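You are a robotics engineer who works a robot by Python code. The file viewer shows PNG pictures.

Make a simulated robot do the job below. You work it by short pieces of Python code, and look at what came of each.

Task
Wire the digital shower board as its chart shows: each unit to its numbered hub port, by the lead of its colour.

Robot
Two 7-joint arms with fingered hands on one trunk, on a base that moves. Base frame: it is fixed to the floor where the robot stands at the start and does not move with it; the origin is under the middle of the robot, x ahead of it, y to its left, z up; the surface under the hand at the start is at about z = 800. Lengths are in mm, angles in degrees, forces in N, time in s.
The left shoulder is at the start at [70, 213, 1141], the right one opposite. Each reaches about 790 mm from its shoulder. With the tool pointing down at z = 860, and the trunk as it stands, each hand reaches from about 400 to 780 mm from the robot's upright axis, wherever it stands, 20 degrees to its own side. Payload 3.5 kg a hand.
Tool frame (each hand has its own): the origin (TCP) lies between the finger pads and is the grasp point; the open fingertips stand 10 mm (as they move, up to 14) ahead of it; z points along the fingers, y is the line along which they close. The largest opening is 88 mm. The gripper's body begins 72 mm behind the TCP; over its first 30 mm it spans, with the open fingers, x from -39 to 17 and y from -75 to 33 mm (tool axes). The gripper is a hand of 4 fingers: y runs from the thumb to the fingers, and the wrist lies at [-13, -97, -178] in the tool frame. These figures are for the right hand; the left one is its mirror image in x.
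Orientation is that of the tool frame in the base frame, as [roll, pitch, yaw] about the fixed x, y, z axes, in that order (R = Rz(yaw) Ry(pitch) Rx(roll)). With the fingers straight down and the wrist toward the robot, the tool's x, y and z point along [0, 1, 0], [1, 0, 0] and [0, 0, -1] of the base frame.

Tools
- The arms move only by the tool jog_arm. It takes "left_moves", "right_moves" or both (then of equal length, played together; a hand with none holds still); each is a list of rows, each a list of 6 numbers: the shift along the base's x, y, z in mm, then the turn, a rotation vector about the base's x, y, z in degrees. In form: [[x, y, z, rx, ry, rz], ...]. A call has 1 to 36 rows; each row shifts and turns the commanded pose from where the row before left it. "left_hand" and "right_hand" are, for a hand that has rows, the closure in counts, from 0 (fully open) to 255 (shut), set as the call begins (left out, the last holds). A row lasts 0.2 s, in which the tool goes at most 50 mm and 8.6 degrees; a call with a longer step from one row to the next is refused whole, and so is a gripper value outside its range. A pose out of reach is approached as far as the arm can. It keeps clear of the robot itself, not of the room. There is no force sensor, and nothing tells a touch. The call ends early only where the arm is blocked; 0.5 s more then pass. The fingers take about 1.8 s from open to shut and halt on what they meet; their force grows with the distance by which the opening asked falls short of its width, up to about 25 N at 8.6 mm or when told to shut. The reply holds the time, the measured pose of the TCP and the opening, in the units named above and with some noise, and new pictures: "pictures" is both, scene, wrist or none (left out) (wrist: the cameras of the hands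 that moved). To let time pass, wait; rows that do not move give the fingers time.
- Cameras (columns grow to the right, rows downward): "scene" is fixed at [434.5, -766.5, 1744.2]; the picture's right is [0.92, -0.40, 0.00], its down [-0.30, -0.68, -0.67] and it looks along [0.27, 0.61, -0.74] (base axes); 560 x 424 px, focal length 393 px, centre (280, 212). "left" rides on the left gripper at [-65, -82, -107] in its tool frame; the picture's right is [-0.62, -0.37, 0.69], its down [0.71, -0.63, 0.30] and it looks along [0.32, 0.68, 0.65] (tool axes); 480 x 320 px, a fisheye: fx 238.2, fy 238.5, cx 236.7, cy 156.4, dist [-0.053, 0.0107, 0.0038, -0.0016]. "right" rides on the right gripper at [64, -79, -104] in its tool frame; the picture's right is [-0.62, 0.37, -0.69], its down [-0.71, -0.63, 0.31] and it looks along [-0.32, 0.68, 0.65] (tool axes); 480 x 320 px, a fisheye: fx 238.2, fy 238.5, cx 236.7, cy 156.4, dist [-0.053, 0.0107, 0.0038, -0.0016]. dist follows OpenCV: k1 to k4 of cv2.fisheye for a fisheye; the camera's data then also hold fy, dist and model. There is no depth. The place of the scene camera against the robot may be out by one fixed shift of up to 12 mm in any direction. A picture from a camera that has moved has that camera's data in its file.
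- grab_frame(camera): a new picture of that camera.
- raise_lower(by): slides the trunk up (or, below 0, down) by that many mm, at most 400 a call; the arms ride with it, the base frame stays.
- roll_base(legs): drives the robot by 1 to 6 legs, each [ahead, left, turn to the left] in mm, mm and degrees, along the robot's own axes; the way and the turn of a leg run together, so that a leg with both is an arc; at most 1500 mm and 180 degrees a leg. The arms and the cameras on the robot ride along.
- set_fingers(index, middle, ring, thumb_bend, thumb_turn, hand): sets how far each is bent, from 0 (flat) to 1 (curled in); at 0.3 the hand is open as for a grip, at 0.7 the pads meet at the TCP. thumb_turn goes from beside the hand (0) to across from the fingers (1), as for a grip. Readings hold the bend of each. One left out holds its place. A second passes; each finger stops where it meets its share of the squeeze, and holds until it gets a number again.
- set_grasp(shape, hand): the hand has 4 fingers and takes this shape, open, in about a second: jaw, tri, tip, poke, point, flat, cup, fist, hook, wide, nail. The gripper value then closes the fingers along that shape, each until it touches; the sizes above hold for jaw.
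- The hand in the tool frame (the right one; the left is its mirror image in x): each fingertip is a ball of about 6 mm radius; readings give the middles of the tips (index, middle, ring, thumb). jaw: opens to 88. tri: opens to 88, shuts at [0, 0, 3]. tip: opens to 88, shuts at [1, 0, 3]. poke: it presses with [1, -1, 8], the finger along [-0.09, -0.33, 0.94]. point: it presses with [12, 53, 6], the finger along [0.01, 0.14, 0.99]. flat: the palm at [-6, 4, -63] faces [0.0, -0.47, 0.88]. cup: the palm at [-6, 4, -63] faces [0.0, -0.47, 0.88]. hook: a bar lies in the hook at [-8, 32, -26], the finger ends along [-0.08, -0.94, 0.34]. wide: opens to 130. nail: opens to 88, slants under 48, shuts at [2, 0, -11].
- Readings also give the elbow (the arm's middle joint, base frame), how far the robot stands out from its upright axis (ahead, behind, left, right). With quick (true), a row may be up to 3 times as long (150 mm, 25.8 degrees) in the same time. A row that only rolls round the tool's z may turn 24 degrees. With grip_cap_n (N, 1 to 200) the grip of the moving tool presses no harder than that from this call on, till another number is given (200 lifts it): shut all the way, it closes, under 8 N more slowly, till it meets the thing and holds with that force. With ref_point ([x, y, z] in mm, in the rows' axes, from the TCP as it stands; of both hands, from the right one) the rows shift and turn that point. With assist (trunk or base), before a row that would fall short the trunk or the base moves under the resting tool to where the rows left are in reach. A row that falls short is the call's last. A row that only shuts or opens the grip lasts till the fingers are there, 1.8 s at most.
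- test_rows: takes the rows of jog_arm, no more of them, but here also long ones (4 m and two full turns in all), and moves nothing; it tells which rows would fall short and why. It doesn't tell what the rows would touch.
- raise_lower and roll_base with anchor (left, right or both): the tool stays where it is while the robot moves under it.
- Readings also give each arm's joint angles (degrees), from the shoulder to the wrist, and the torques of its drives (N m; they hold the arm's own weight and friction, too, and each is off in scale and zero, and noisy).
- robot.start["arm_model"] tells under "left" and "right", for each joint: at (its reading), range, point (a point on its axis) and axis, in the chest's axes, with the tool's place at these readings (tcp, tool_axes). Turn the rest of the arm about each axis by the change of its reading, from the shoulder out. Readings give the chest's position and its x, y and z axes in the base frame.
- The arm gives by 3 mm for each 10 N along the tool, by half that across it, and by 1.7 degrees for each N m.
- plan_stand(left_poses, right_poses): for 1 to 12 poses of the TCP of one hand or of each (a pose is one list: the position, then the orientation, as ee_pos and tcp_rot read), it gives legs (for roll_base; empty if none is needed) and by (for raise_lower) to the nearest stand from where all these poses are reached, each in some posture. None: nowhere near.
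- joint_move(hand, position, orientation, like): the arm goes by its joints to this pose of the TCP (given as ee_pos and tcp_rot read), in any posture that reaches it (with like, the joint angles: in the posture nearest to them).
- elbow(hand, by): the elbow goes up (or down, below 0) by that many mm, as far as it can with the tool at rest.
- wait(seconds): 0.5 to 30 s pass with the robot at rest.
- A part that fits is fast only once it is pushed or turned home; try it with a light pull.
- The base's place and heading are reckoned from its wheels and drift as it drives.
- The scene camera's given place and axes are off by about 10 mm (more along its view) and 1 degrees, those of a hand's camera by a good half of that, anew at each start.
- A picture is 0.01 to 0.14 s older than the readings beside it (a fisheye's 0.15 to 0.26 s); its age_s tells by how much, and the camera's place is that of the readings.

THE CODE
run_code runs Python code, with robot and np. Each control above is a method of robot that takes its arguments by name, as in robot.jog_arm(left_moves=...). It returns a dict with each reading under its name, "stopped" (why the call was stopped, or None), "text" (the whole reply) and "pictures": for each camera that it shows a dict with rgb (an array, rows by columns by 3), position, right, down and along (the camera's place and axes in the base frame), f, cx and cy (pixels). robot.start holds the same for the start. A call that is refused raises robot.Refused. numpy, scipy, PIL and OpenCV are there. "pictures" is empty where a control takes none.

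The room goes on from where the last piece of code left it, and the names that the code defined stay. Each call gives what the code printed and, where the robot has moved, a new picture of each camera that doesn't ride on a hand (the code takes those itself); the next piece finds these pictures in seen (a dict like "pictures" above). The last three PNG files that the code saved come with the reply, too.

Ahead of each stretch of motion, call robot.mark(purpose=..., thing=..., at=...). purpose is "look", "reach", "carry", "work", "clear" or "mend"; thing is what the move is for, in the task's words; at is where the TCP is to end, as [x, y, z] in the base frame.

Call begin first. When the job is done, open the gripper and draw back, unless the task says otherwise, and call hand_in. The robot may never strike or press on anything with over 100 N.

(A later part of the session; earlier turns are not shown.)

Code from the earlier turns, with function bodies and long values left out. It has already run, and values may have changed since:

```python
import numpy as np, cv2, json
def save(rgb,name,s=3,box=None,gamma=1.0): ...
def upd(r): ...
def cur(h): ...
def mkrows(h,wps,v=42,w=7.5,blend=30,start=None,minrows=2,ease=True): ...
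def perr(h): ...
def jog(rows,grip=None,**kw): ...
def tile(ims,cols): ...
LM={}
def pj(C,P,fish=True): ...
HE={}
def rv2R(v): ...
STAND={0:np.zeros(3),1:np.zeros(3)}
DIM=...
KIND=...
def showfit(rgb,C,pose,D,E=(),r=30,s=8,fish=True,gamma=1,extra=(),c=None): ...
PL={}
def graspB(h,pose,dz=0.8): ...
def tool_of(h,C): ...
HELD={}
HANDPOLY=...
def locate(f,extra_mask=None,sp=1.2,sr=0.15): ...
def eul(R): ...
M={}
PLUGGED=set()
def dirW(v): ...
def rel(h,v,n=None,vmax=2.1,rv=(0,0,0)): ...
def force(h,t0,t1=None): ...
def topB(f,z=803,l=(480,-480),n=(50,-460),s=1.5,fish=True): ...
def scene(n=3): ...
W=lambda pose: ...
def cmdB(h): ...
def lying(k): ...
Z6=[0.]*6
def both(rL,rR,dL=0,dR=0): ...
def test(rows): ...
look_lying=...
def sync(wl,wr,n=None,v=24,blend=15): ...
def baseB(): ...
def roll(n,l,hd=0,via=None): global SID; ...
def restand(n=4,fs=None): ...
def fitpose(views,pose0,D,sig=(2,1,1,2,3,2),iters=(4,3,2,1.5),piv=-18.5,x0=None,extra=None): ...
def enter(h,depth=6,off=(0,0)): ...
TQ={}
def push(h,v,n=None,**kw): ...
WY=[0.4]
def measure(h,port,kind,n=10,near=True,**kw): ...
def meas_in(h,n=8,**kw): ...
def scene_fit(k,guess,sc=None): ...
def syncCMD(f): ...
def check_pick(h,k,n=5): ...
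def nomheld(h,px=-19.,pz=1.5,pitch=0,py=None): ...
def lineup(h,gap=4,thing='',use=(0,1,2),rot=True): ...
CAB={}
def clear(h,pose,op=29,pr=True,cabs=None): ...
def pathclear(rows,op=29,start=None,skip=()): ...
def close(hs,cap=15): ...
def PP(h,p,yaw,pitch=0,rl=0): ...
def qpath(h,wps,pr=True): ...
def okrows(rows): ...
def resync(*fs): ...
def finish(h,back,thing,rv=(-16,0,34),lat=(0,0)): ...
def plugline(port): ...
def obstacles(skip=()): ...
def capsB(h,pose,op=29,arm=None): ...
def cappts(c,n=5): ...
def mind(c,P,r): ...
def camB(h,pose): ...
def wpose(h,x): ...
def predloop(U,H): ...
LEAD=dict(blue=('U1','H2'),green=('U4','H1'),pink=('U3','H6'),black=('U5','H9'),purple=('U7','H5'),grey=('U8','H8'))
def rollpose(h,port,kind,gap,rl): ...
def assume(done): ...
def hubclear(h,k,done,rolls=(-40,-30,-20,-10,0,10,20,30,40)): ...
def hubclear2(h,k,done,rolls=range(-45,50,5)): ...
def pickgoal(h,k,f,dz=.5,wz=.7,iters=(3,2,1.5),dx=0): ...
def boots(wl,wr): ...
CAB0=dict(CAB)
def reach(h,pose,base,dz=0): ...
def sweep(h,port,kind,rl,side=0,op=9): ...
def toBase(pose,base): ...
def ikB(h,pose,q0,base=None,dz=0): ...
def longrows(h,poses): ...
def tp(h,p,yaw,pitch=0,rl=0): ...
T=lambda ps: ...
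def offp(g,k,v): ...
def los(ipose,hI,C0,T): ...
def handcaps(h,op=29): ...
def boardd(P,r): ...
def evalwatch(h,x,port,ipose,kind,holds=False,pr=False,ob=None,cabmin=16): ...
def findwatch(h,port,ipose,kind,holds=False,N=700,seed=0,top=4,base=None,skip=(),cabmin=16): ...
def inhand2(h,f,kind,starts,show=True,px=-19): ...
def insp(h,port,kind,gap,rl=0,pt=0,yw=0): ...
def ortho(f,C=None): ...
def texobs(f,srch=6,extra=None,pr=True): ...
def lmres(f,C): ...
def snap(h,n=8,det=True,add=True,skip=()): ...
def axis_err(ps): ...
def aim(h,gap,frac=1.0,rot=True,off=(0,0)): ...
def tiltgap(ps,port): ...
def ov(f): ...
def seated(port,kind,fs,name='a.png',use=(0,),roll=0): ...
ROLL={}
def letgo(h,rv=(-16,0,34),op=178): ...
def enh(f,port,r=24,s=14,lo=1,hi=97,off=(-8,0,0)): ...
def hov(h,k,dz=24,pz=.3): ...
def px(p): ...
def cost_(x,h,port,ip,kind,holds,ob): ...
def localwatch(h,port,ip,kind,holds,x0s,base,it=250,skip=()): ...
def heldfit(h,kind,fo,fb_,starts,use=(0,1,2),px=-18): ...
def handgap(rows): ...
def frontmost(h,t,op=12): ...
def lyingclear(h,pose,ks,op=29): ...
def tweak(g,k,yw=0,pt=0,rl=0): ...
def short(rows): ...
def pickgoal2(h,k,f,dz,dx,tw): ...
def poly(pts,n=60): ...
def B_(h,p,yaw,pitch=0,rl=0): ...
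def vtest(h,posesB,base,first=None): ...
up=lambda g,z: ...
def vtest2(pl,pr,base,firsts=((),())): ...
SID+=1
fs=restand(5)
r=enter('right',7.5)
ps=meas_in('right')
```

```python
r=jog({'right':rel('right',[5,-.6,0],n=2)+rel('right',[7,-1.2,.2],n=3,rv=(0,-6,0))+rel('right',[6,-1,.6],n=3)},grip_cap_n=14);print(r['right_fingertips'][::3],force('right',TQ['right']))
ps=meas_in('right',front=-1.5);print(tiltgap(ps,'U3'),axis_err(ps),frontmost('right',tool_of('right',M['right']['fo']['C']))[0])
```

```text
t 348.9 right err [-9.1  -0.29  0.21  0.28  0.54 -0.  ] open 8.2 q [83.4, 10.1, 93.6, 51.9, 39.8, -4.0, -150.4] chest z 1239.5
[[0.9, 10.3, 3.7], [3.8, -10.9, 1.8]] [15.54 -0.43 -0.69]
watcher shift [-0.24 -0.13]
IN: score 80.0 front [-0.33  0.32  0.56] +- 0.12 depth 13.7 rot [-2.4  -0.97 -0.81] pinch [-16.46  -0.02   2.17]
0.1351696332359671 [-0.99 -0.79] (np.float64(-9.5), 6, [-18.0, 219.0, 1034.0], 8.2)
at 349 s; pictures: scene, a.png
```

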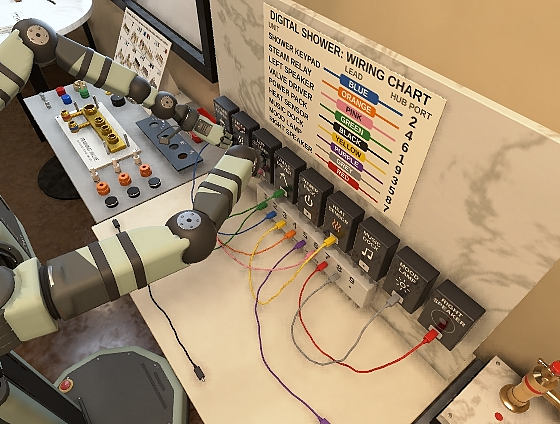

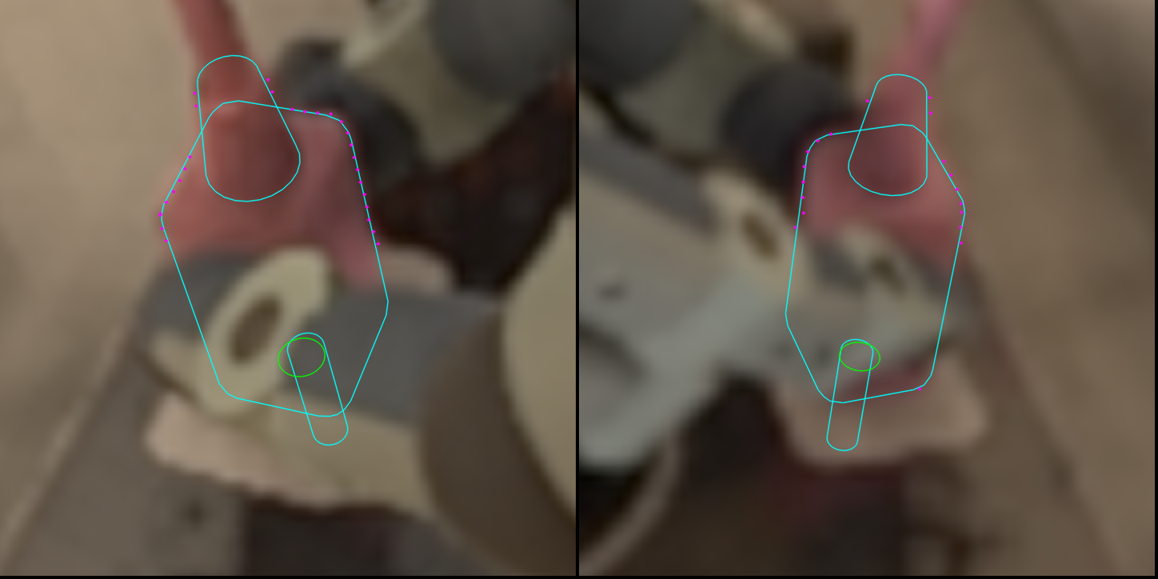

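```python
r=push('right',[2.0,-.5,.2],n=1)
ps=meas_in('right',front=0);print(tiltgap(ps,'U3'),axis_err(ps))
```

```text
t 349.6 right err [-10.26   1.16  -0.39   0.1    0.6    0.18] open 8.3 q [83.6, 9.4, 93.3, 50.4, 39.8, -4.9, -150.6] chest z 1239.7
[[0.9, 10.3, 3.7], [3.8, -10.9, 1.8]] F [19.6  -0.18 -1.8 ]
watcher shift [0.4  0.46]
IN: score 85.0 front [-0.23  0.24  0.41] +- 0.13 depth 13.8 rot [-1.39 -0.67 -1.05] pinch [-15.73  -0.2    2.43]
0.02640314603164466 [-0.69 -1.05]
at 350 s; pictures: scene, a.png
```

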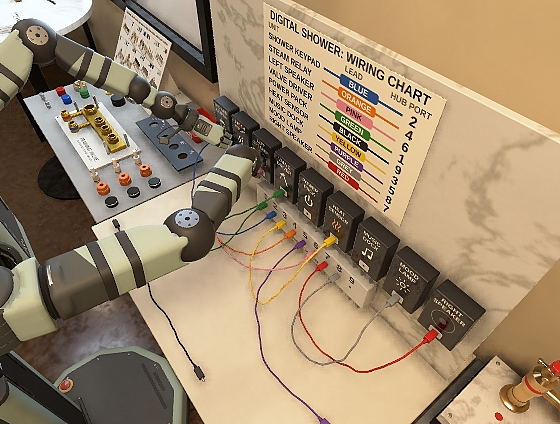

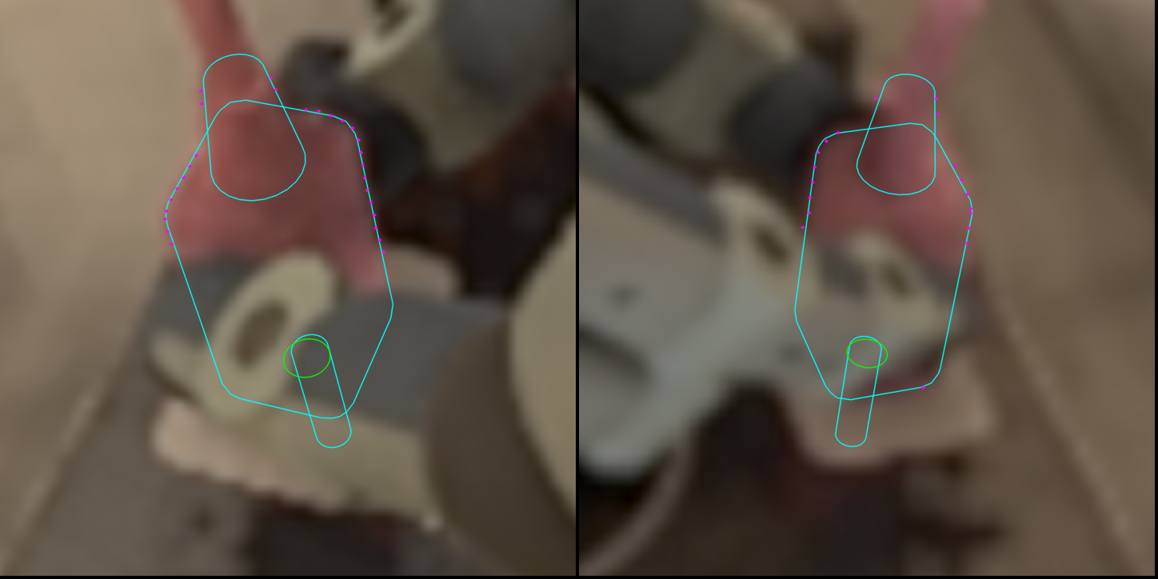

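```python
ok=finish('right',12.3,'pink lead in the left speaker',lat=(1.5,-.6))
print(ok)
```

```text
t 350.9 right err [-1.13  0.29  1.21  0.27  0.13 -0.56] open 6.3 q [83.1, 11.9, 93.8, 56.0, 39.2, -1.6, -149.0] chest z 1240.4
[[0.9, 10.3, 3.7], [2.2, -10.9, 2.1]] F [ 1.14 -2.48  0.81]
watcher shift [-0.57 -0.62]
IN: score 91.0 front [-0.47  0.61  0.54] +- 0.11 depth 13.5 rot [-3.04 -0.95  1.69] pinch [-17.68  -0.13   2.28]
gap 0.16
t 353.5 right err [-2.32 -1.51 -0.09  0.35  0.14 -0.7 ] open 28.1 q [86.3, 15.9, 95.1, 65.6, 42.7, 1.8, -143.7] chest z 1240.0
watcher shift [-0.25 -0.31]
U3 front [-0.14 -0.02  0.23] rot [-2.99 -0.55  0.09] gap 0.07
True
at 354 s; pictures: scene, b.png, a.png
```

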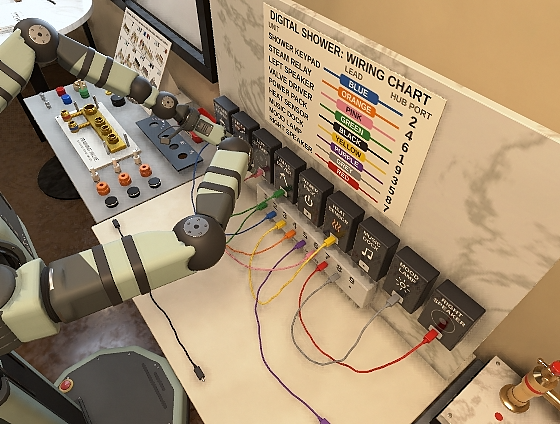

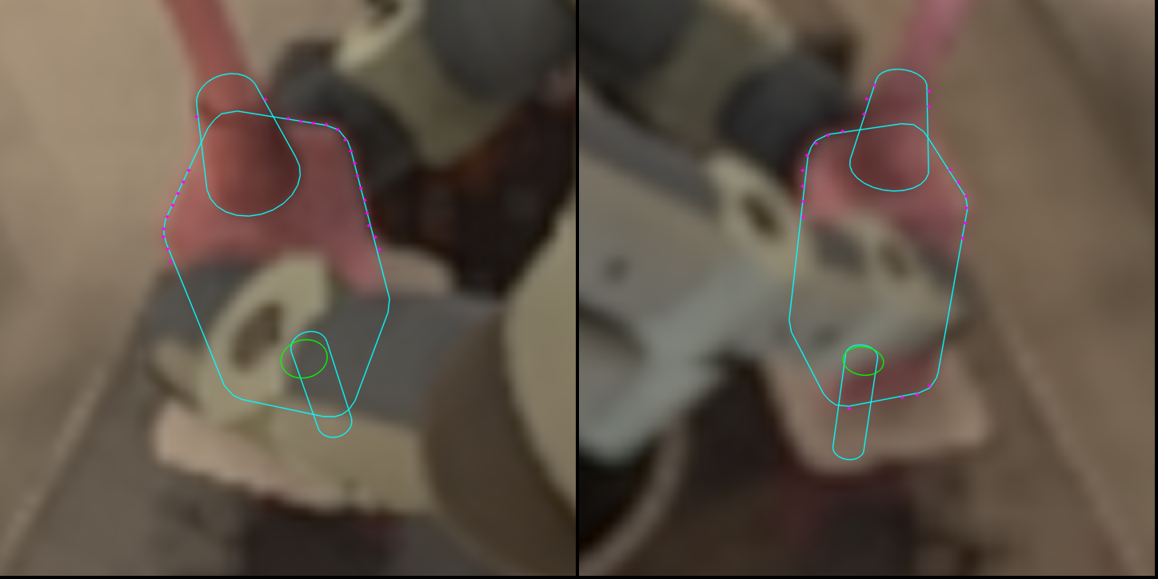

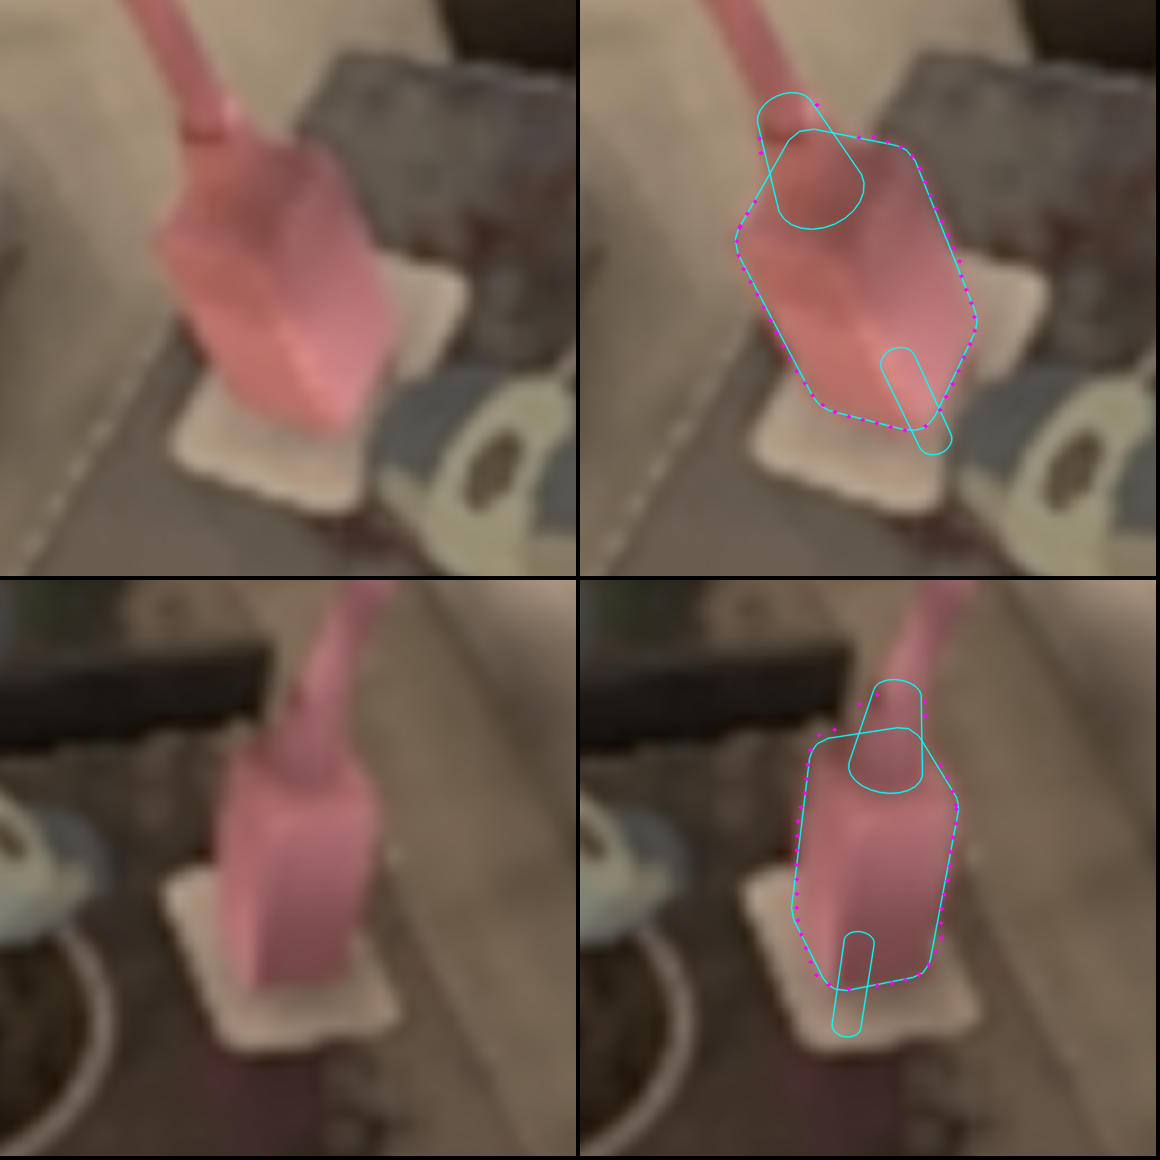

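```python
fo,fb_=M['last'];syncCMD(fo);syncCMD(fb_)
print(ROLL,LEAD)
save(tile([fo['rgb'].astype(np.uint8),fb_['rgb'].astype(np.uint8)],2),'b.png',1.5)
```

```text
{'H8': np.float64(30.86781042848093), 'U8': np.float64(-1.0503645548577671), 'H1': np.float64(1.3171226926714334), 'U4': np.float64(0.6000158037105939), 'H5': np.float64(14.020836071501927), 'H6': np.float64(1.4707830280440866), 'U3': np.float64(-2.9919638432699767)} {'blue': ('U1', 'H2'), 'green': ('U4', 'H1'), 'pink': ('U3', 'H6'), 'black': ('U5', 'H9'), 'purple': ('U7', 'H5'), 'grey': ('U8', 'H8')}
at 354 s; pictures: b.png
```

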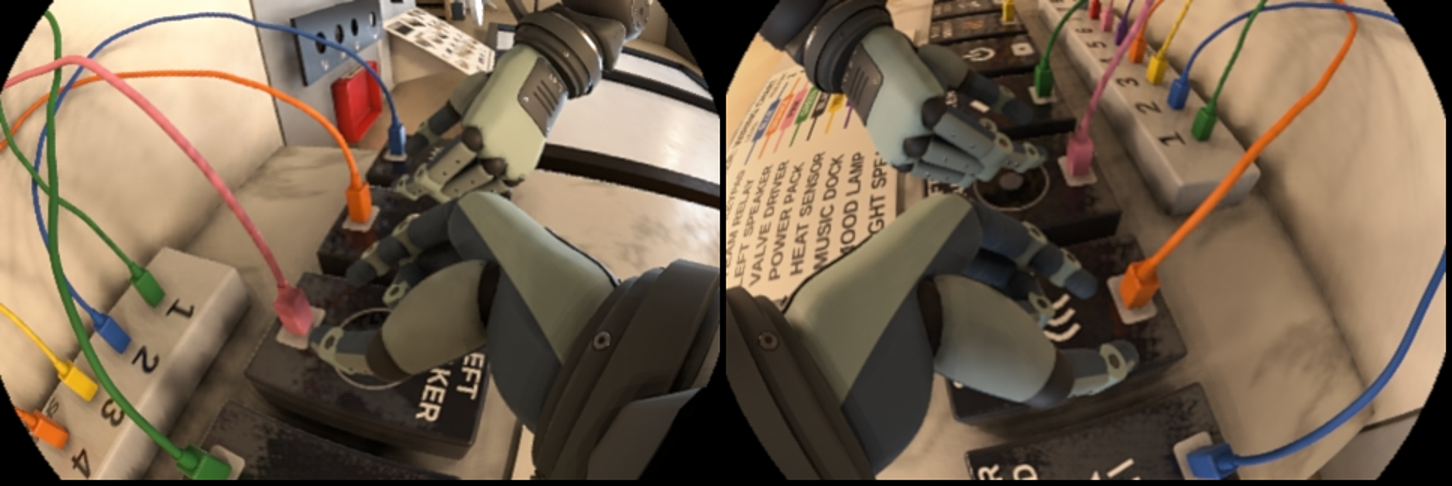

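```python
COL={'U1':'blue','H2':'blue','U2':'orange','H4':'orange','U3':'pink','H6':'pink','U4':'green','H1':'green','U5':'black','H9':'black','U6':'yellow','H3':'yellow','U7':'purple','H5':'purple','U8':'grey','H8':'grey','U9':'red','H7':'red'}
def check_all(ports,fs,name='a.png',ncol=6):
    ims=[];wy=WY[0]
    for f in fs: locate(f)
    for port in ports:
        kind=KIND[COL[port]];D=DIM[kind];WY[0]=1. if kind=='barrel' else .4
        vis=[]
        for f in fs:
            cs=[pj(f['C'],LM[port]+[x,0,0]) for x in (0,-28)]
            if all(6<c[0]<474 and 6<c[1]<314 and not HANDPOLY[f['h']][int(c[1]),int(c[0])] for c in cs): vis.append(f)
        if not vis: print(port,'not seen');continue
        p0=(LM[port].copy(),rv2R([ROLL.get(port,0),0,0]))
        ps,Es,x,sd=fitpose([(f['rgb'],f['C'],HANDPOLY[f['h']],(0,2)) for f in vis],p0,D,sig=(3,.3,.3,2 if kind=='usb' else 10,1.5,1.5),iters=(3,2,1.5),piv=3)
        print(port,COL[port],'front',ps[0]-LM[port],'+-',sd[0].round(2),'rot',eul(ps[1]),[f['h'] for f in vis])
        for f,E in zip(vis,Es): ims.append(showfit(f['rgb'],f['C'],ps,D,E,r=26,s=5,gamma=.7,c=np.clip(pj(f['C'],ps[0]+[-12,0,0]),27,[452,292])))
    WY[0]=wy
    while len(ims)%ncol: ims.append(ims[0]*0)
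    save(tile(ims,ncol),name,1)
fR=snap('right',12,add=False);fL=snap('left',12,add=False)
check_all(['U1','U2','U4','H1','H2','H3','H4'],[fR,fL])
```

```text
U1 blue front [ 0.03 -0.06 -0.04] +- 0.2 rot [-1.66  0.2  -1.1 ] ['right', 'left']
U2 orange front [-0.48  0.19  0.12] +- 0.11 rot [ 2.96  0.18 -0.45] ['right', 'left']
U4 green front [ 0.17  0.07 -0.13] +- 0.4 rot [-0.3   1.07 -0.61] ['left']
H1 green front [-0.05  0.27  0.71] +- 0.13 rot [6.68 0.46 0.38] ['right', 'left']
H2 blue front [-0.42  0.6   0.87] +- 0.14 rot [3.15 0.02 0.63] ['right', 'left']
H3 yellow front [-0.72  0.32  0.22] +- 0.15 rot [-4.09  1.3  -1.2 ] ['right', 'left']
H4 orange front [-0.56  0.    0.28] +- 0.18 rot [-2.17  0.62  0.31] ['right', 'left']
at 354 s; pictures: a.png
```

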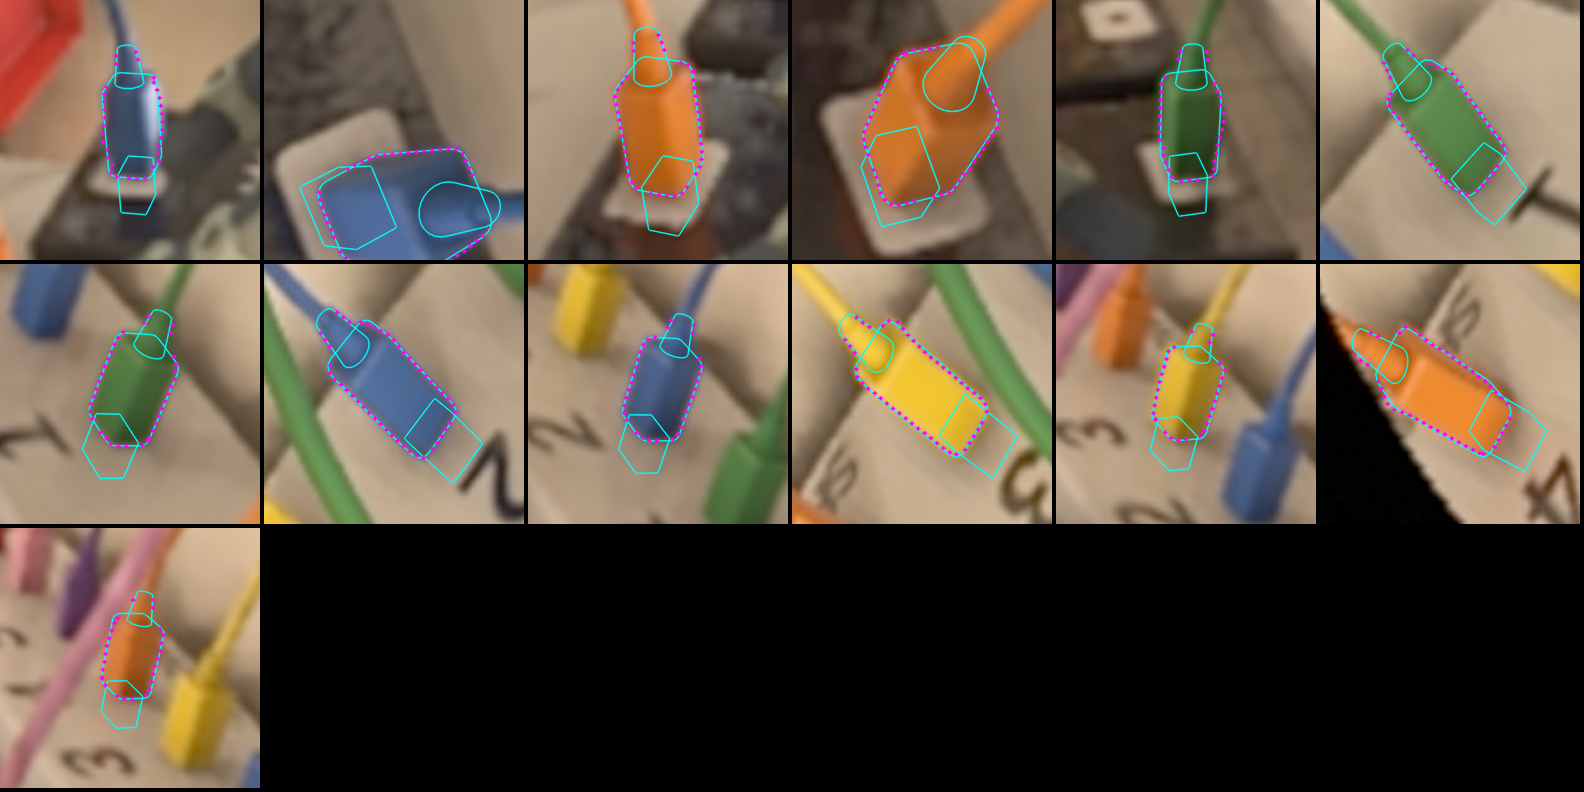

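```python
WY[0]=1.
CAB0['pink']=poly([(-38,-45,871),(-90,-42,858),(-150,-20,835),(-200,30,815),(-220,90,820),(-205,140,850),(-170,180,900),(-125,198,950),(-80,200,978),(-38,200,989)]);CAB['pink']=CAB0['pink'];PL0=set(PLUGGED)
sc=scene();ims=[scene_fit(k,PL[k],sc) for k in ('blackL','blackR')]
gL,gR=graspB('left',lying('blackL')),graspB('right',lying('blackR'))
for tw in [(3,1,3),(5,2,4),(7,3,5)]:
    a=tweak(gL,'blackL',*tw);b=tweak(gR,'blackR',-tw[0],tw[1],-tw[2])
    wl=[PP('left',(-150,370,1045),20,0,6),PP('left',(-250,420,985),50,0,10),PP('left',(-345,448,890),82,0,8),W(up(a,24))]
    wr=[PP('right',(-150,130,1045),-8,0,-4),PP('right',(-255,0,985),-45,0,-10),PP('right',(-365,-105,890),-84,0,-8),W(up(b,24))]
    rows=sync(wl,wr,v=40,blend=25)
    ext={'left':rows['left']+mkrows('left',[W(up(a,-2))],start=wl[-1],v=7),'right':rows['right']+mkrows('right',[W(up(b,-2))],start=wr[-1],v=7)}
    s=short(ext);print(tw,s)
    if not s: break
pathclear(rows);handgap(rows)
for i,(p_,q_,r_) in enumerate(handcaps('left',29)[9:]): print(i,(a[0]+a[1]@p_).round(),(a[0]+a[1]@q_).round(),r_)
save(topB(sc,fish=False),'a.png',.9)
```

```text
blackL [-383.48  451.92   86.74]
blackR [-407.18 -125.91  -90.57]
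(3, 1, 3) []
  left cables {'orange': (0, (27, 0, [-38.0, 300.0, 989.0]))} max n -40 min z 821
  right cables {} max n -43 min z 821
  hand gap 46
0 [-407.  414.  834.] [-420.  390.  869.] 13
1 [-373.  392.  876.] [-430.  373.  907.] 24
2 [-430.  373.  907.] [-474.  335.  963.] 33
3 [-462.  318.  857.] [-472.  308.  865.] 22
at 354 s; pictures: scene, a.png
```

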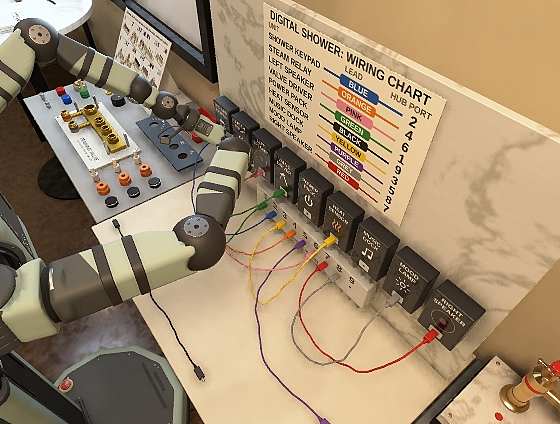

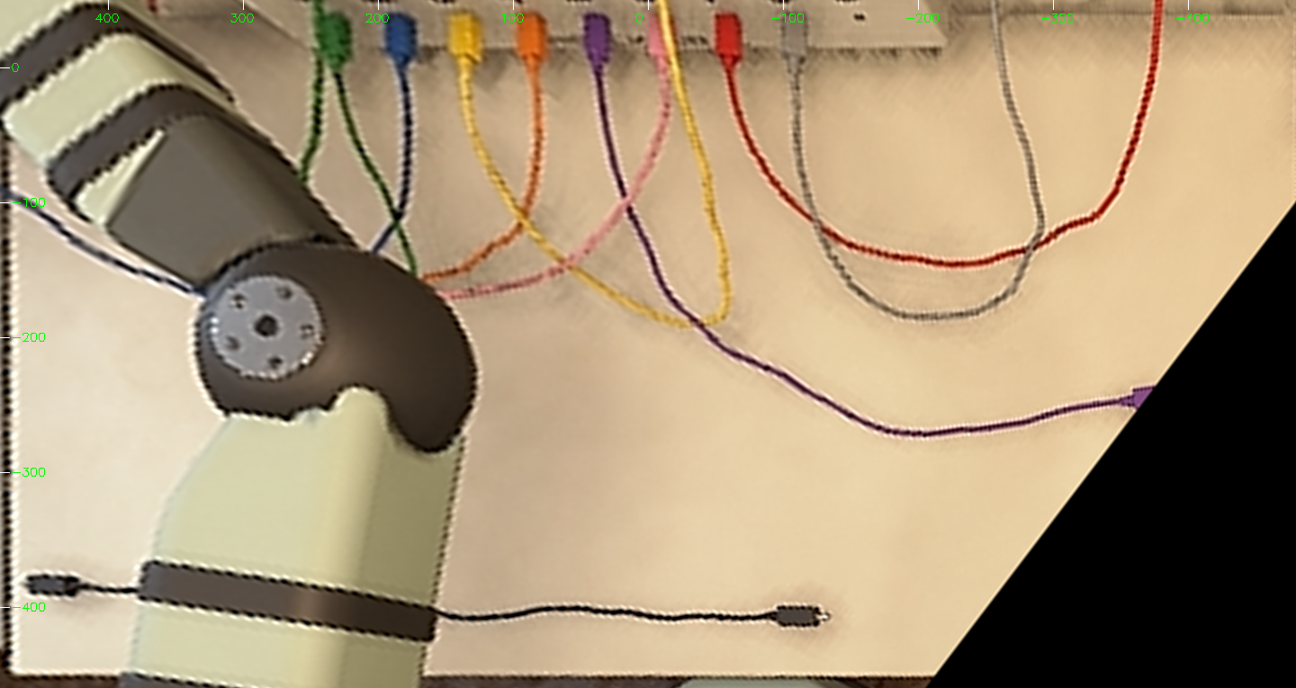

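```python
robot.mark(purpose='reach',thing='both plugs of the black lead',at=[float(v) for v in wr[-1][0]])
r=jog(rows,{'left':178,'right':178});print(r['left_elbow'],r['right_elbow'])
fl=look_lying('left','blackL');fr=look_lying('right','blackR')
save(tile([fl['im'],fr['im']],2),'a.png',1)
save(tile([fl['rgb'].astype(np.uint8),fr['rgb'].astype(np.uint8)],2),'b.png',1.4)
```

```text
t 358.4 left err [ 1.14 -1.49  0.7  -0.09  0.27 -0.35] open 24.9 q [85.8, -23.5, 13.8, 127.7, 81.2, 34.5, 61.3] chest z 1243.0
t 358.4 right err [ 1.03 -0.77  2.1   0.15 -0.02 -0.43] open 28.2 q [82.8, -21.3, 9.9, 130.2, 82.7, 36.8, 68.3] chest z 1243.0
[385.6, -4.0, 1193.5] [424.7, -192.6, 1180.2]
blackL [-380.75  456.09   86.11] moved [ 2.73  4.17 -0.63] z 805.15 cam d [0. 0. 0. 0. 0. 0.] [] []
blackR [-407.01 -121.25  -90.75] moved [ 0.17  4.66 -0.18] z 805.15 cam d [ 1.54 -0.34  0.38  0.01  0.01  0.01] ['D6', 'U7', 'D8', 'H9', 'D9'] []
at 358 s; pictures: scene, a.png, b.png
```

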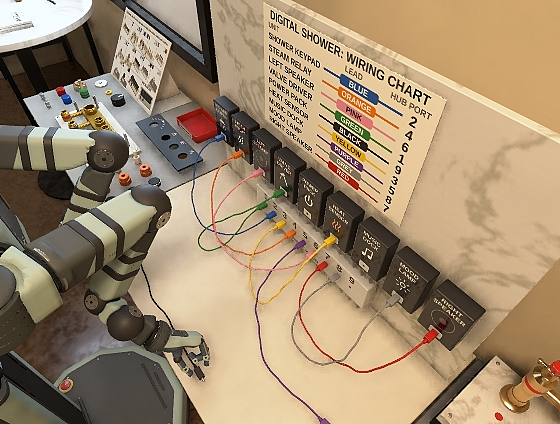

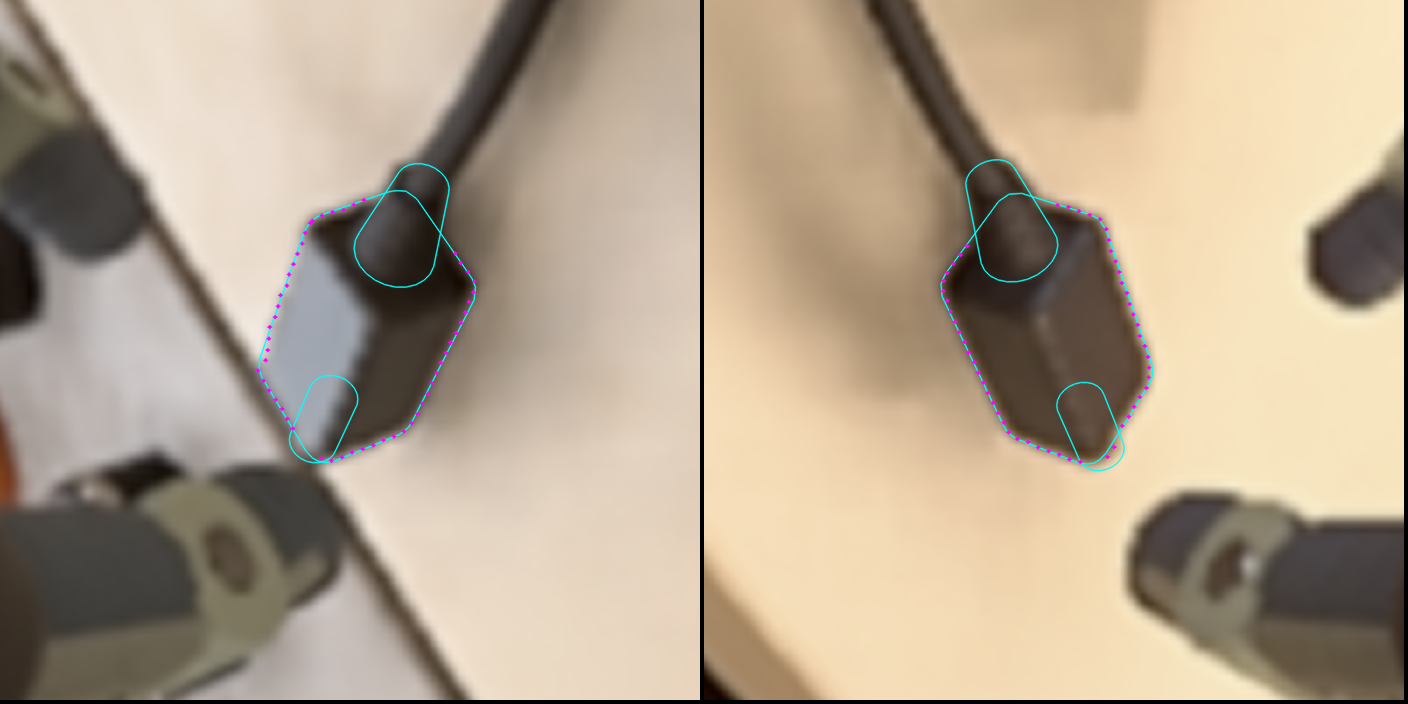

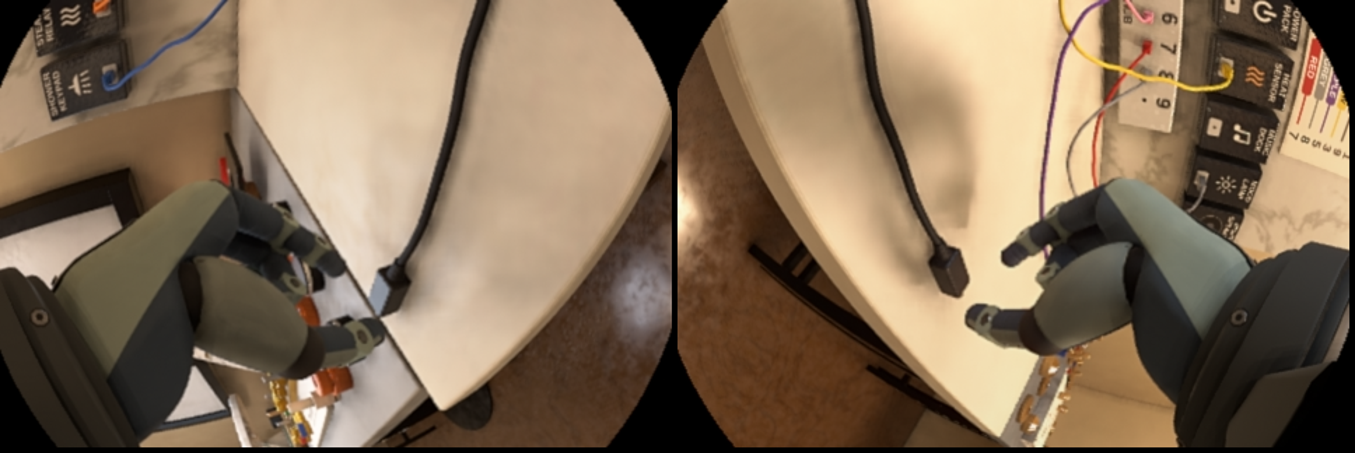

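```python
gl=pickgoal2('left','blackL',fl,.2,0,(4,1,3));gr=pickgoal2('right','blackR',fr,.2,0,(-3,1,-3))
gr=offp(gr,'blackR',[0,.8,0])
rL=mkrows('left',[gl],v=7,w=4);rR=mkrows('right',[gr],v=7,w=4)
rows=both(rL,rR)
if test(rows):
    r=jog(rows)
    fl2,pl=check_pick('left','blackL');fr2,pr_=check_pick('right','blackR')
    save(tile([fl2['im'],fr2['im']],2),'a.png',1)
```

```text
blackL at [-380.46  456.71  804.77] yaw 86.5
blackR at [-406.63 -122.09  804.59] yaw -91.2
6 rows: ['every row is in reach']
t 360.1 left err [ 2.72 -3.01  4.58  0.41 -0.41 -0.58] open 25.7 q [81.4, -22.4, 10.9, 121.2, 79.9, 35.4, 58.9] chest z 1241.2
t 360.1 right err [-0.27  0.1   4.53 -0.01 -0.49 -0.2 ] open 28.3 q [78.4, -21.5, 8.7, 123.8, 82.0, 36.5, 65.7] chest z 1241.2
left blackL pinch in plug frame [-20.79  -0.33   2.34] plug moved [ 1.75  0.18 -2.26] 1.4 tips [  0.6  18.5   2.5  -0.3 -19.1   3.4]
right blackR pinch in plug frame [-20.49  -0.4    2.26] plug moved [ 0.89 -0.68 -0.41] -0.9 tips [ -1.   20.3   2.4  -0.1 -20.1   3.8]
at 360 s; pictures: scene, a.png
```

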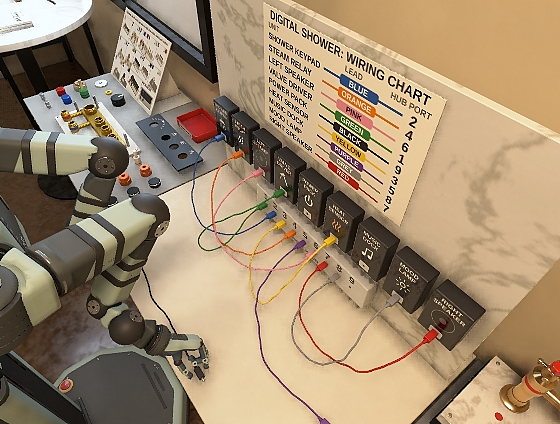

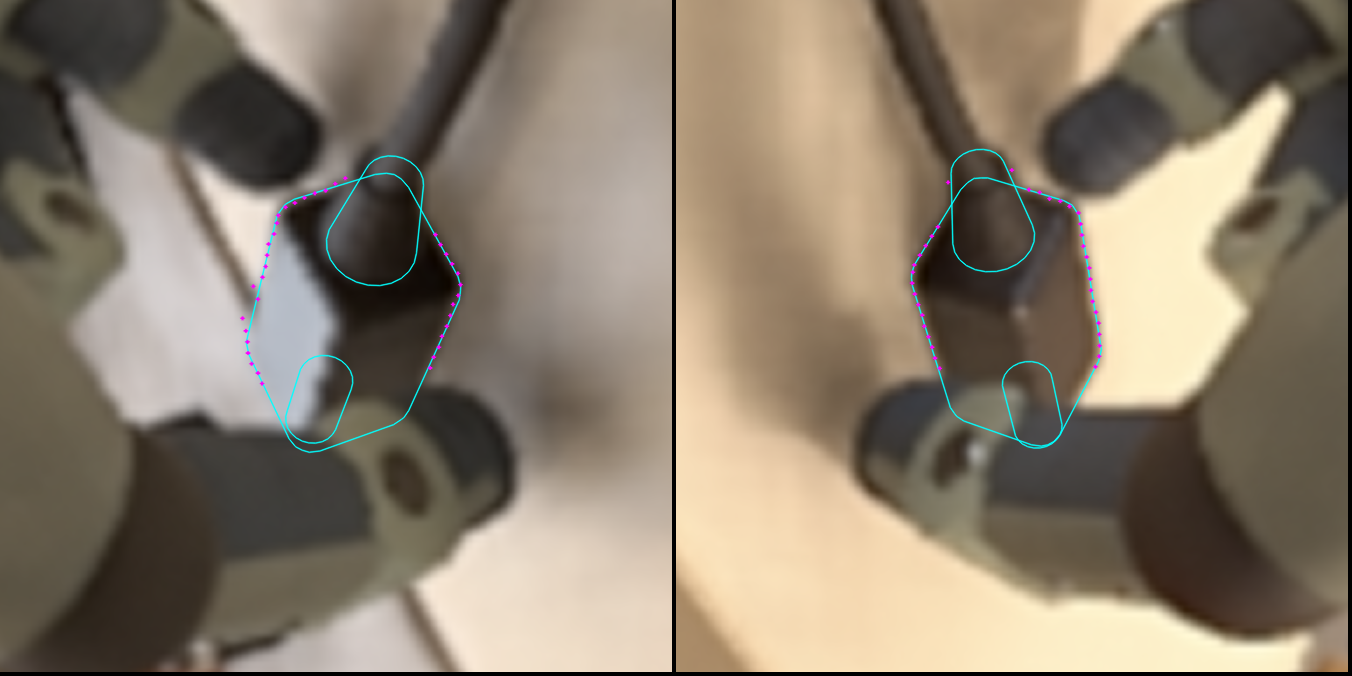

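```python
vl=dirW(lying('blackL')[1]@np.array([1.0,1.2,-1.0]));vr=dirW(lying('blackR')[1]@np.array([1.0,1.2,-1.0]))
r=jog({'left':[[*map(float,vl),0,0,0],Z6,Z6],'right':[[*map(float,vr),0,0,0],Z6,Z6]},{'left':255,'right':255},grip_cap_n=12)
print(r['left_fingertips'][::3],r['right_fingertips'][::3])
fl3=snap('left',6,add=False);fr3=snap('right',6,add=False);locate(fl3);locate(fr3);syncCMD(fl3);syncCMD(fr3)
hl=inhand2('left',fl3,'barrel',[[0,-2,0],[-4,-2,-5]],show=False,px=-19)
hr=inhand2('right',fr3,'barrel',[[0,-2,0],[4,-2,5]],show=False,px=-19)
save(tile([showfit(fl3['rgb'],HE['left'],hl,DIM['barrel'],r=45,s=7,gamma=.7),showfit(fr3['rgb'],HE['right'],hr,DIM['barrel'],r=45,s=7,gamma=.7)],2),'a.png',1)
HELD['left']=nomheld('left',-19.5,1.7,pitch=-4);HELD['right']=nomheld('right',-19.5,1.5,pitch=-4)
for rl in (-10,0,10,15,20,25,30):
    p=insp('right','H9','barrel',-10,rl);o=reach('right',p,(-620,-60));print(rl,clear('right',p,12,pr=False),None if o is None else round(o[2]))
for rl in (0,):
    p=insp('left','U5','barrel',-10,rl);print(rl,clear('left',p,12,pr=False))
```

```text
t 361.2 left err [ 4.44 -2.06  3.98  0.43 -0.49 -0.64] open 3.8 q [81.4, -22.5, 10.7, 121.4, 80.2, 35.5, 59.3] chest z 1242.9
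t 361.2 right err [ 2.76  2.06  7.43 -0.62 -0.52 -0.45] open 5.0 q [79.2, -21.3, 9.1, 123.2, 81.5, 35.8, 64.0] chest z 1242.9
[[0.4, 15.4, 5.3], [0.3, -9.6, 3.1]] [[0.5, 14.1, 5.5], [-0.1, -10.5, 3.1]]
[0, -2, 0] 45.0 pinch [-17.45   0.72   0.94] rot [-0.9  -1.09 -6.08]
[-4, -2, -5] 45.0 pinch [-17.42   0.78   0.96] rot [-1.   -0.95 -6.68]
[0, -2, 0] 54.0 pinch [-18.78   0.43   0.99] rot [-1.53 -5.43 -0.64]
[4, -2, 5] 47.0 pinch [-18.69   0.1    1.22] rot [ 0.72 -1.18  4.52]
-10 {'grey': (12, 2, [-38.0, -135.0, 871.0])} 31
0 {'grey': (6, 12, [-138.0, -297.0, 922.0])} 37
10 {'grey': (-7, 12, [-143.0, -296.0, 916.0])} 42
15 {'grey': (-16, 11, [-85.0, -302.0, 972.0])} 38
20 {'grey': (-29, 11, [-92.0, -302.0, 967.0])} 34
25 {'red': (19, 11, [-106.0, -383.0, 950.0]), 'grey': (-30, 11, [-99.0, -302.0, 962.0])} 29
30 {'red': (6, 11, [-113.0, -380.0, 943.0]), 'grey': (-19, 11, [-99.0, -302.0, 962.0])} 25
0 {}
at 361 s; pictures: scene, a.png
```

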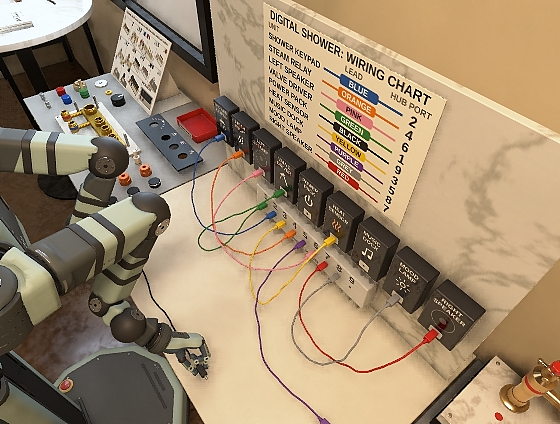

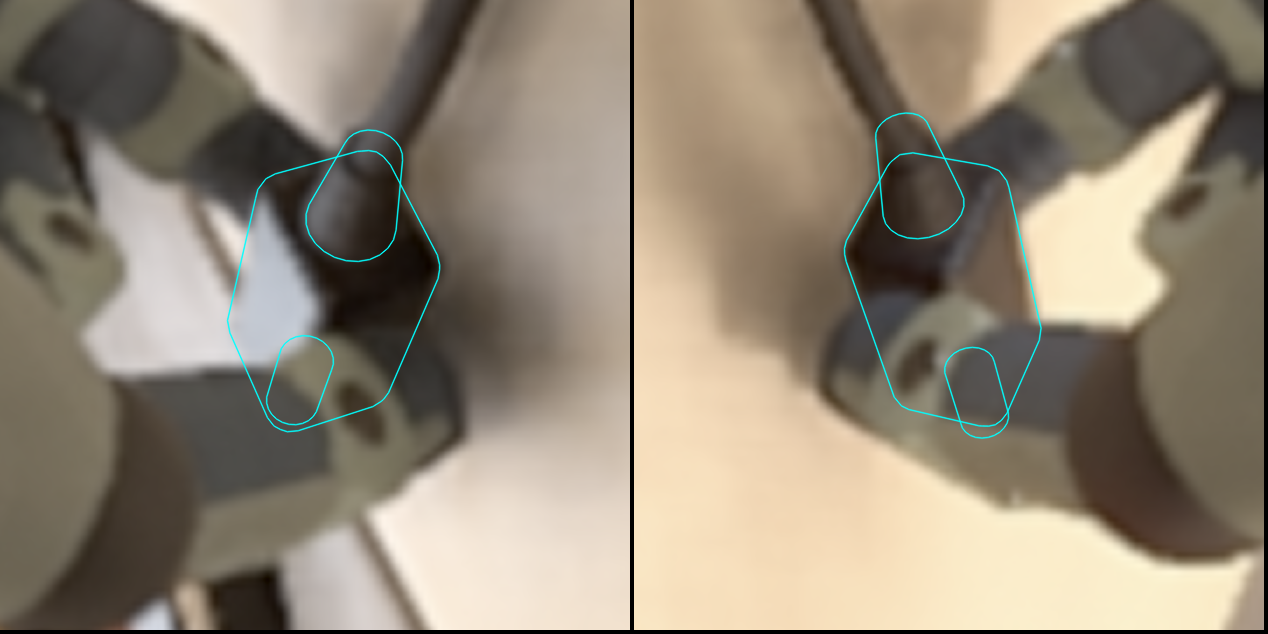

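```python
CAB0['pink']=poly([(-38,-45,871),(-90,-42,856),(-140,-20,830),(-175,30,812),(-192,90,815),(-190,145,845),(-165,185,895),(-125,200,948),(-80,200,978),(-38,200,989)]);CAB['pink']=CAB0['pink']
for rl in (-5,-10,-15,-20,-25):
    p=insp('right','H9','barrel',-10,rl);o=reach('right',p,(-635,-45));print(rl,clear('right',p,12,pr=False),None if o is None else round(o[2]))
ip=insp('right','H9','barrel',4,-12)
o=findwatch('left','H9',ip,'barrel',holds=True,base=(-635,-45))
xs=localwatch('left','H9',ip,'barrel',True,[[-55,-45,900,5,0,0],[-50,-40,920,0,0,10],[-55,-100,1020,-15,5,0],[-60,-20,900,15,0,0]],(-635,-45),it=200)
```

```text
-5 {'grey': (14, 12, [-134.0, -299.0, 928.0])} 35
-10 {'grey': (12, 2, [-38.0, -135.0, 871.0])} 32
-15 {'grey': (9, 2, [-38.0, -135.0, 871.0])} 29
-20 {'grey': (7, 2, [-38.0, -135.0, 871.0])} 26
-25 {'grey': (4, 2, [-38.0, -135.0, 871.0])} 22
[-55. -54. 931.  -5.  -8.  -4.] cost 7.8 dist 287 az 51 el 16 | cable 16 hand 49 board 24 table 117 | img 39 los cable 8 tip 5 front 2 own 21
     ik [ 106.    2.   16.   89.  -32.   18. -114.] 0.1
[-64.  -9. 906.   6.   4.  -0.] cost 8.0 dist 312 az 51 el 16 | cable 16 hand 85 board 24 table 95 | img 33 los cable 8 tip 5 front 2 own 20
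     ik [108.   4.  17.  91. -19.  15. -99.] 0.1
[-63.  -8. 907.   5.   1.   1.] cost 8.0 dist 313 az 51 el 15 | cable 18 hand 85 board 24 table 95 | img 32 los cable 7 tip 6 front 2 own 20
     ik [ 108.    3.   16.   92.  -20.   17. -101.] 0.2
[-62.  37. 906.  19.   3.   1.] cost 8.2 dist 329 az 51 el 15 | cable 16 hand 120 board 24 table 95 | img 35 los cable 7 tip 6 front 2 own 40
     ik [110.   6.  17.  97. -12.  25. -91.] 0.3
[-63. -39. 923.  -4.  -3.  -2.] cost 8.1 dist 302 az 51 el 17 | cable 28 hand 63 board 25 table 110 | img 26 los cable 8 tip 5 front 2 own 19
    margin 27
[-58. -51. 931.  -6.  -6.  -4.] cost 8.0 dist 292 az 52 el 17 | cable 19 hand 53 board 26 table 118 | img 34 los cable 8 tip 5 front 2 own 18
    margin 27
[-62. -58. 968. -15. -17.  -1.] cost 9.0 dist 300 az 54 el 20 | cable 17 hand 58 board 25 table 152 | img 68 los cable 10 tip 5 front 4 own 29
    margin 27
[-65. -18. 903.   3.   4.  -1.] cost 8.0 dist 309 az 51 el 15 | cable 17 hand 78 board 26 table 92 | img 23 los cable 7 tip 5 front 2 own 16
    margin 28
at 361 s; pictures: none, as the robot has not moved
```

```python
L0,R0=lying('blackL')[0],lying('blackR')[0]
for (nl,zl,nr,lr,zr) in ((-235,985,-265,-40,965),(-220,985,-250,-45,965),(-205,980,-240,-50,960)):
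    wl=[PP('left',L0+[6,-6,42],90,1,4),PP('left',(-310,445,910),70,0,10),PP('left',(nl,435,zl),40,0,14)]
    wr=[PP('right',R0+[6,6,42],-93,1,-4),PP('right',(-335,-85,905),-70,0,-10),PP('right',(nr,lr,zr),-42,0,-14)]
    rows=sync(wl,wr,v=36,blend=20);ok=test(rows);pathclear(rows,12)
    if ok: break
print(nl)
```

```text
11 rows: ['every row is in reach']
  left cables {} max n -224 min z 814
  right cables {} max n -252 min z 815
-235
at 361 s; pictures: scene
```

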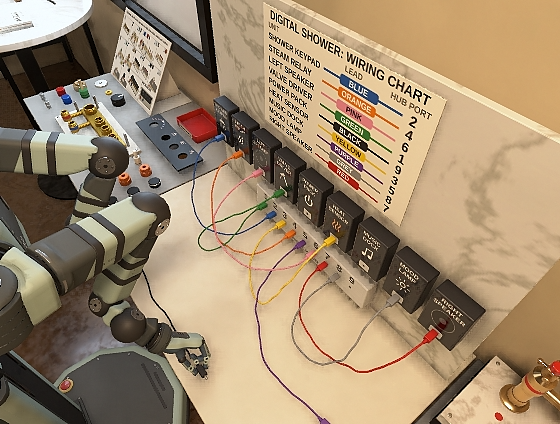

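```python
robot.mark(purpose='carry',thing='black lead to hub port 9',at=[float(v) for v in W(insp('right','H9','barrel',13,-7))[0]])
r=jog(rows)
print(r['left_fingertips'][::3],r['right_fingertips'][::3])
r=roll(-637,-50,0)
fs=restand(5)
for f in fs: syncCMD(f)
print(cmdB('left')[0],cmdB('right')[0])
save(tile([f['rgb'].astype(np.uint8) for f in fs],2),'b.png',1.3)
hr=inhand2('right',fs[1],'barrel',[[0,-3,0],[0,-8,5],[0,0,-8]],show=True,px=-19)
hl=inhand2('left',fs[0],'barrel',[[0,-3,0],[0,-8,-5],[0,0,6]],show=False,px=-19)
```

```text
t 364.6 left err [-2.68  1.5  -1.41 -0.04  0.73  0.24] open 8.7 q [138.7, 29.9, 16.1, 135.5, 23.9, 31.8, -76.9] chest z 1239.6
t 364.6 right err [-4.13 -5.16 -6.41 -0.06  0.72 -0.09] open 9.7 q [128.5, 22.3, 27.0, 138.7, 35.7, 41.1, -59.7] chest z 1239.6
[[0.8, 12.4, 4.5], [0.1, -10.3, 1.7]] [[0.3, 12.3, 4.3], [1.3, -11.3, 1.6]]
t 366.9 legs [[  61.6 -228.9    0.7]] base [-638.64  -44.29   -0.03] [-3.08  0.56 -0.61 -0.05  0.73  0.24] [-5.11 -6.39 -7.31 -0.48  0.55 -0.51]
stand [-1.91 -5.26  0.72] from [-2.14 -0.   -0.  ] res 0.8 [['D4', 'D5', 'U5', 'D6', 'D8'], ['D2', 'D3', 'D4', 'D5', 'U5', 'D6', 'D8', 'H9']] base [-637.81  -57.54    0.69]
[-200.18  195.75  987.71] [-220.25 -255.22  961.01]
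[0, -3, 0] 43.0 pinch [-16.73  -0.02   1.83] rot [-3.29  1.78  6.23]
[0, -8, 5] 42.0 pinch [-16.86   0.17   1.76] rot [-2.35  1.52  4.77]
[0, 0, -8] 38.0 pinch [-17.73   1.15   1.49] rot [ 1.74  0.54 -7.54]
[0, -3, 0] 66.0 pinch [-18.58   1.02   2.01] rot [ 2.87 -9.45  7.08]
[0, -8, -5] 68.0 pinch [-18.53   1.     2.  ] rot [ 2.86 -9.28  6.88]
[0, 0, 6] 67.0 pinch [-18.43   0.84   1.87] rot [  3.43 -10.16   8.21]
at 368 s; pictures: scene, b.png, a.png
```

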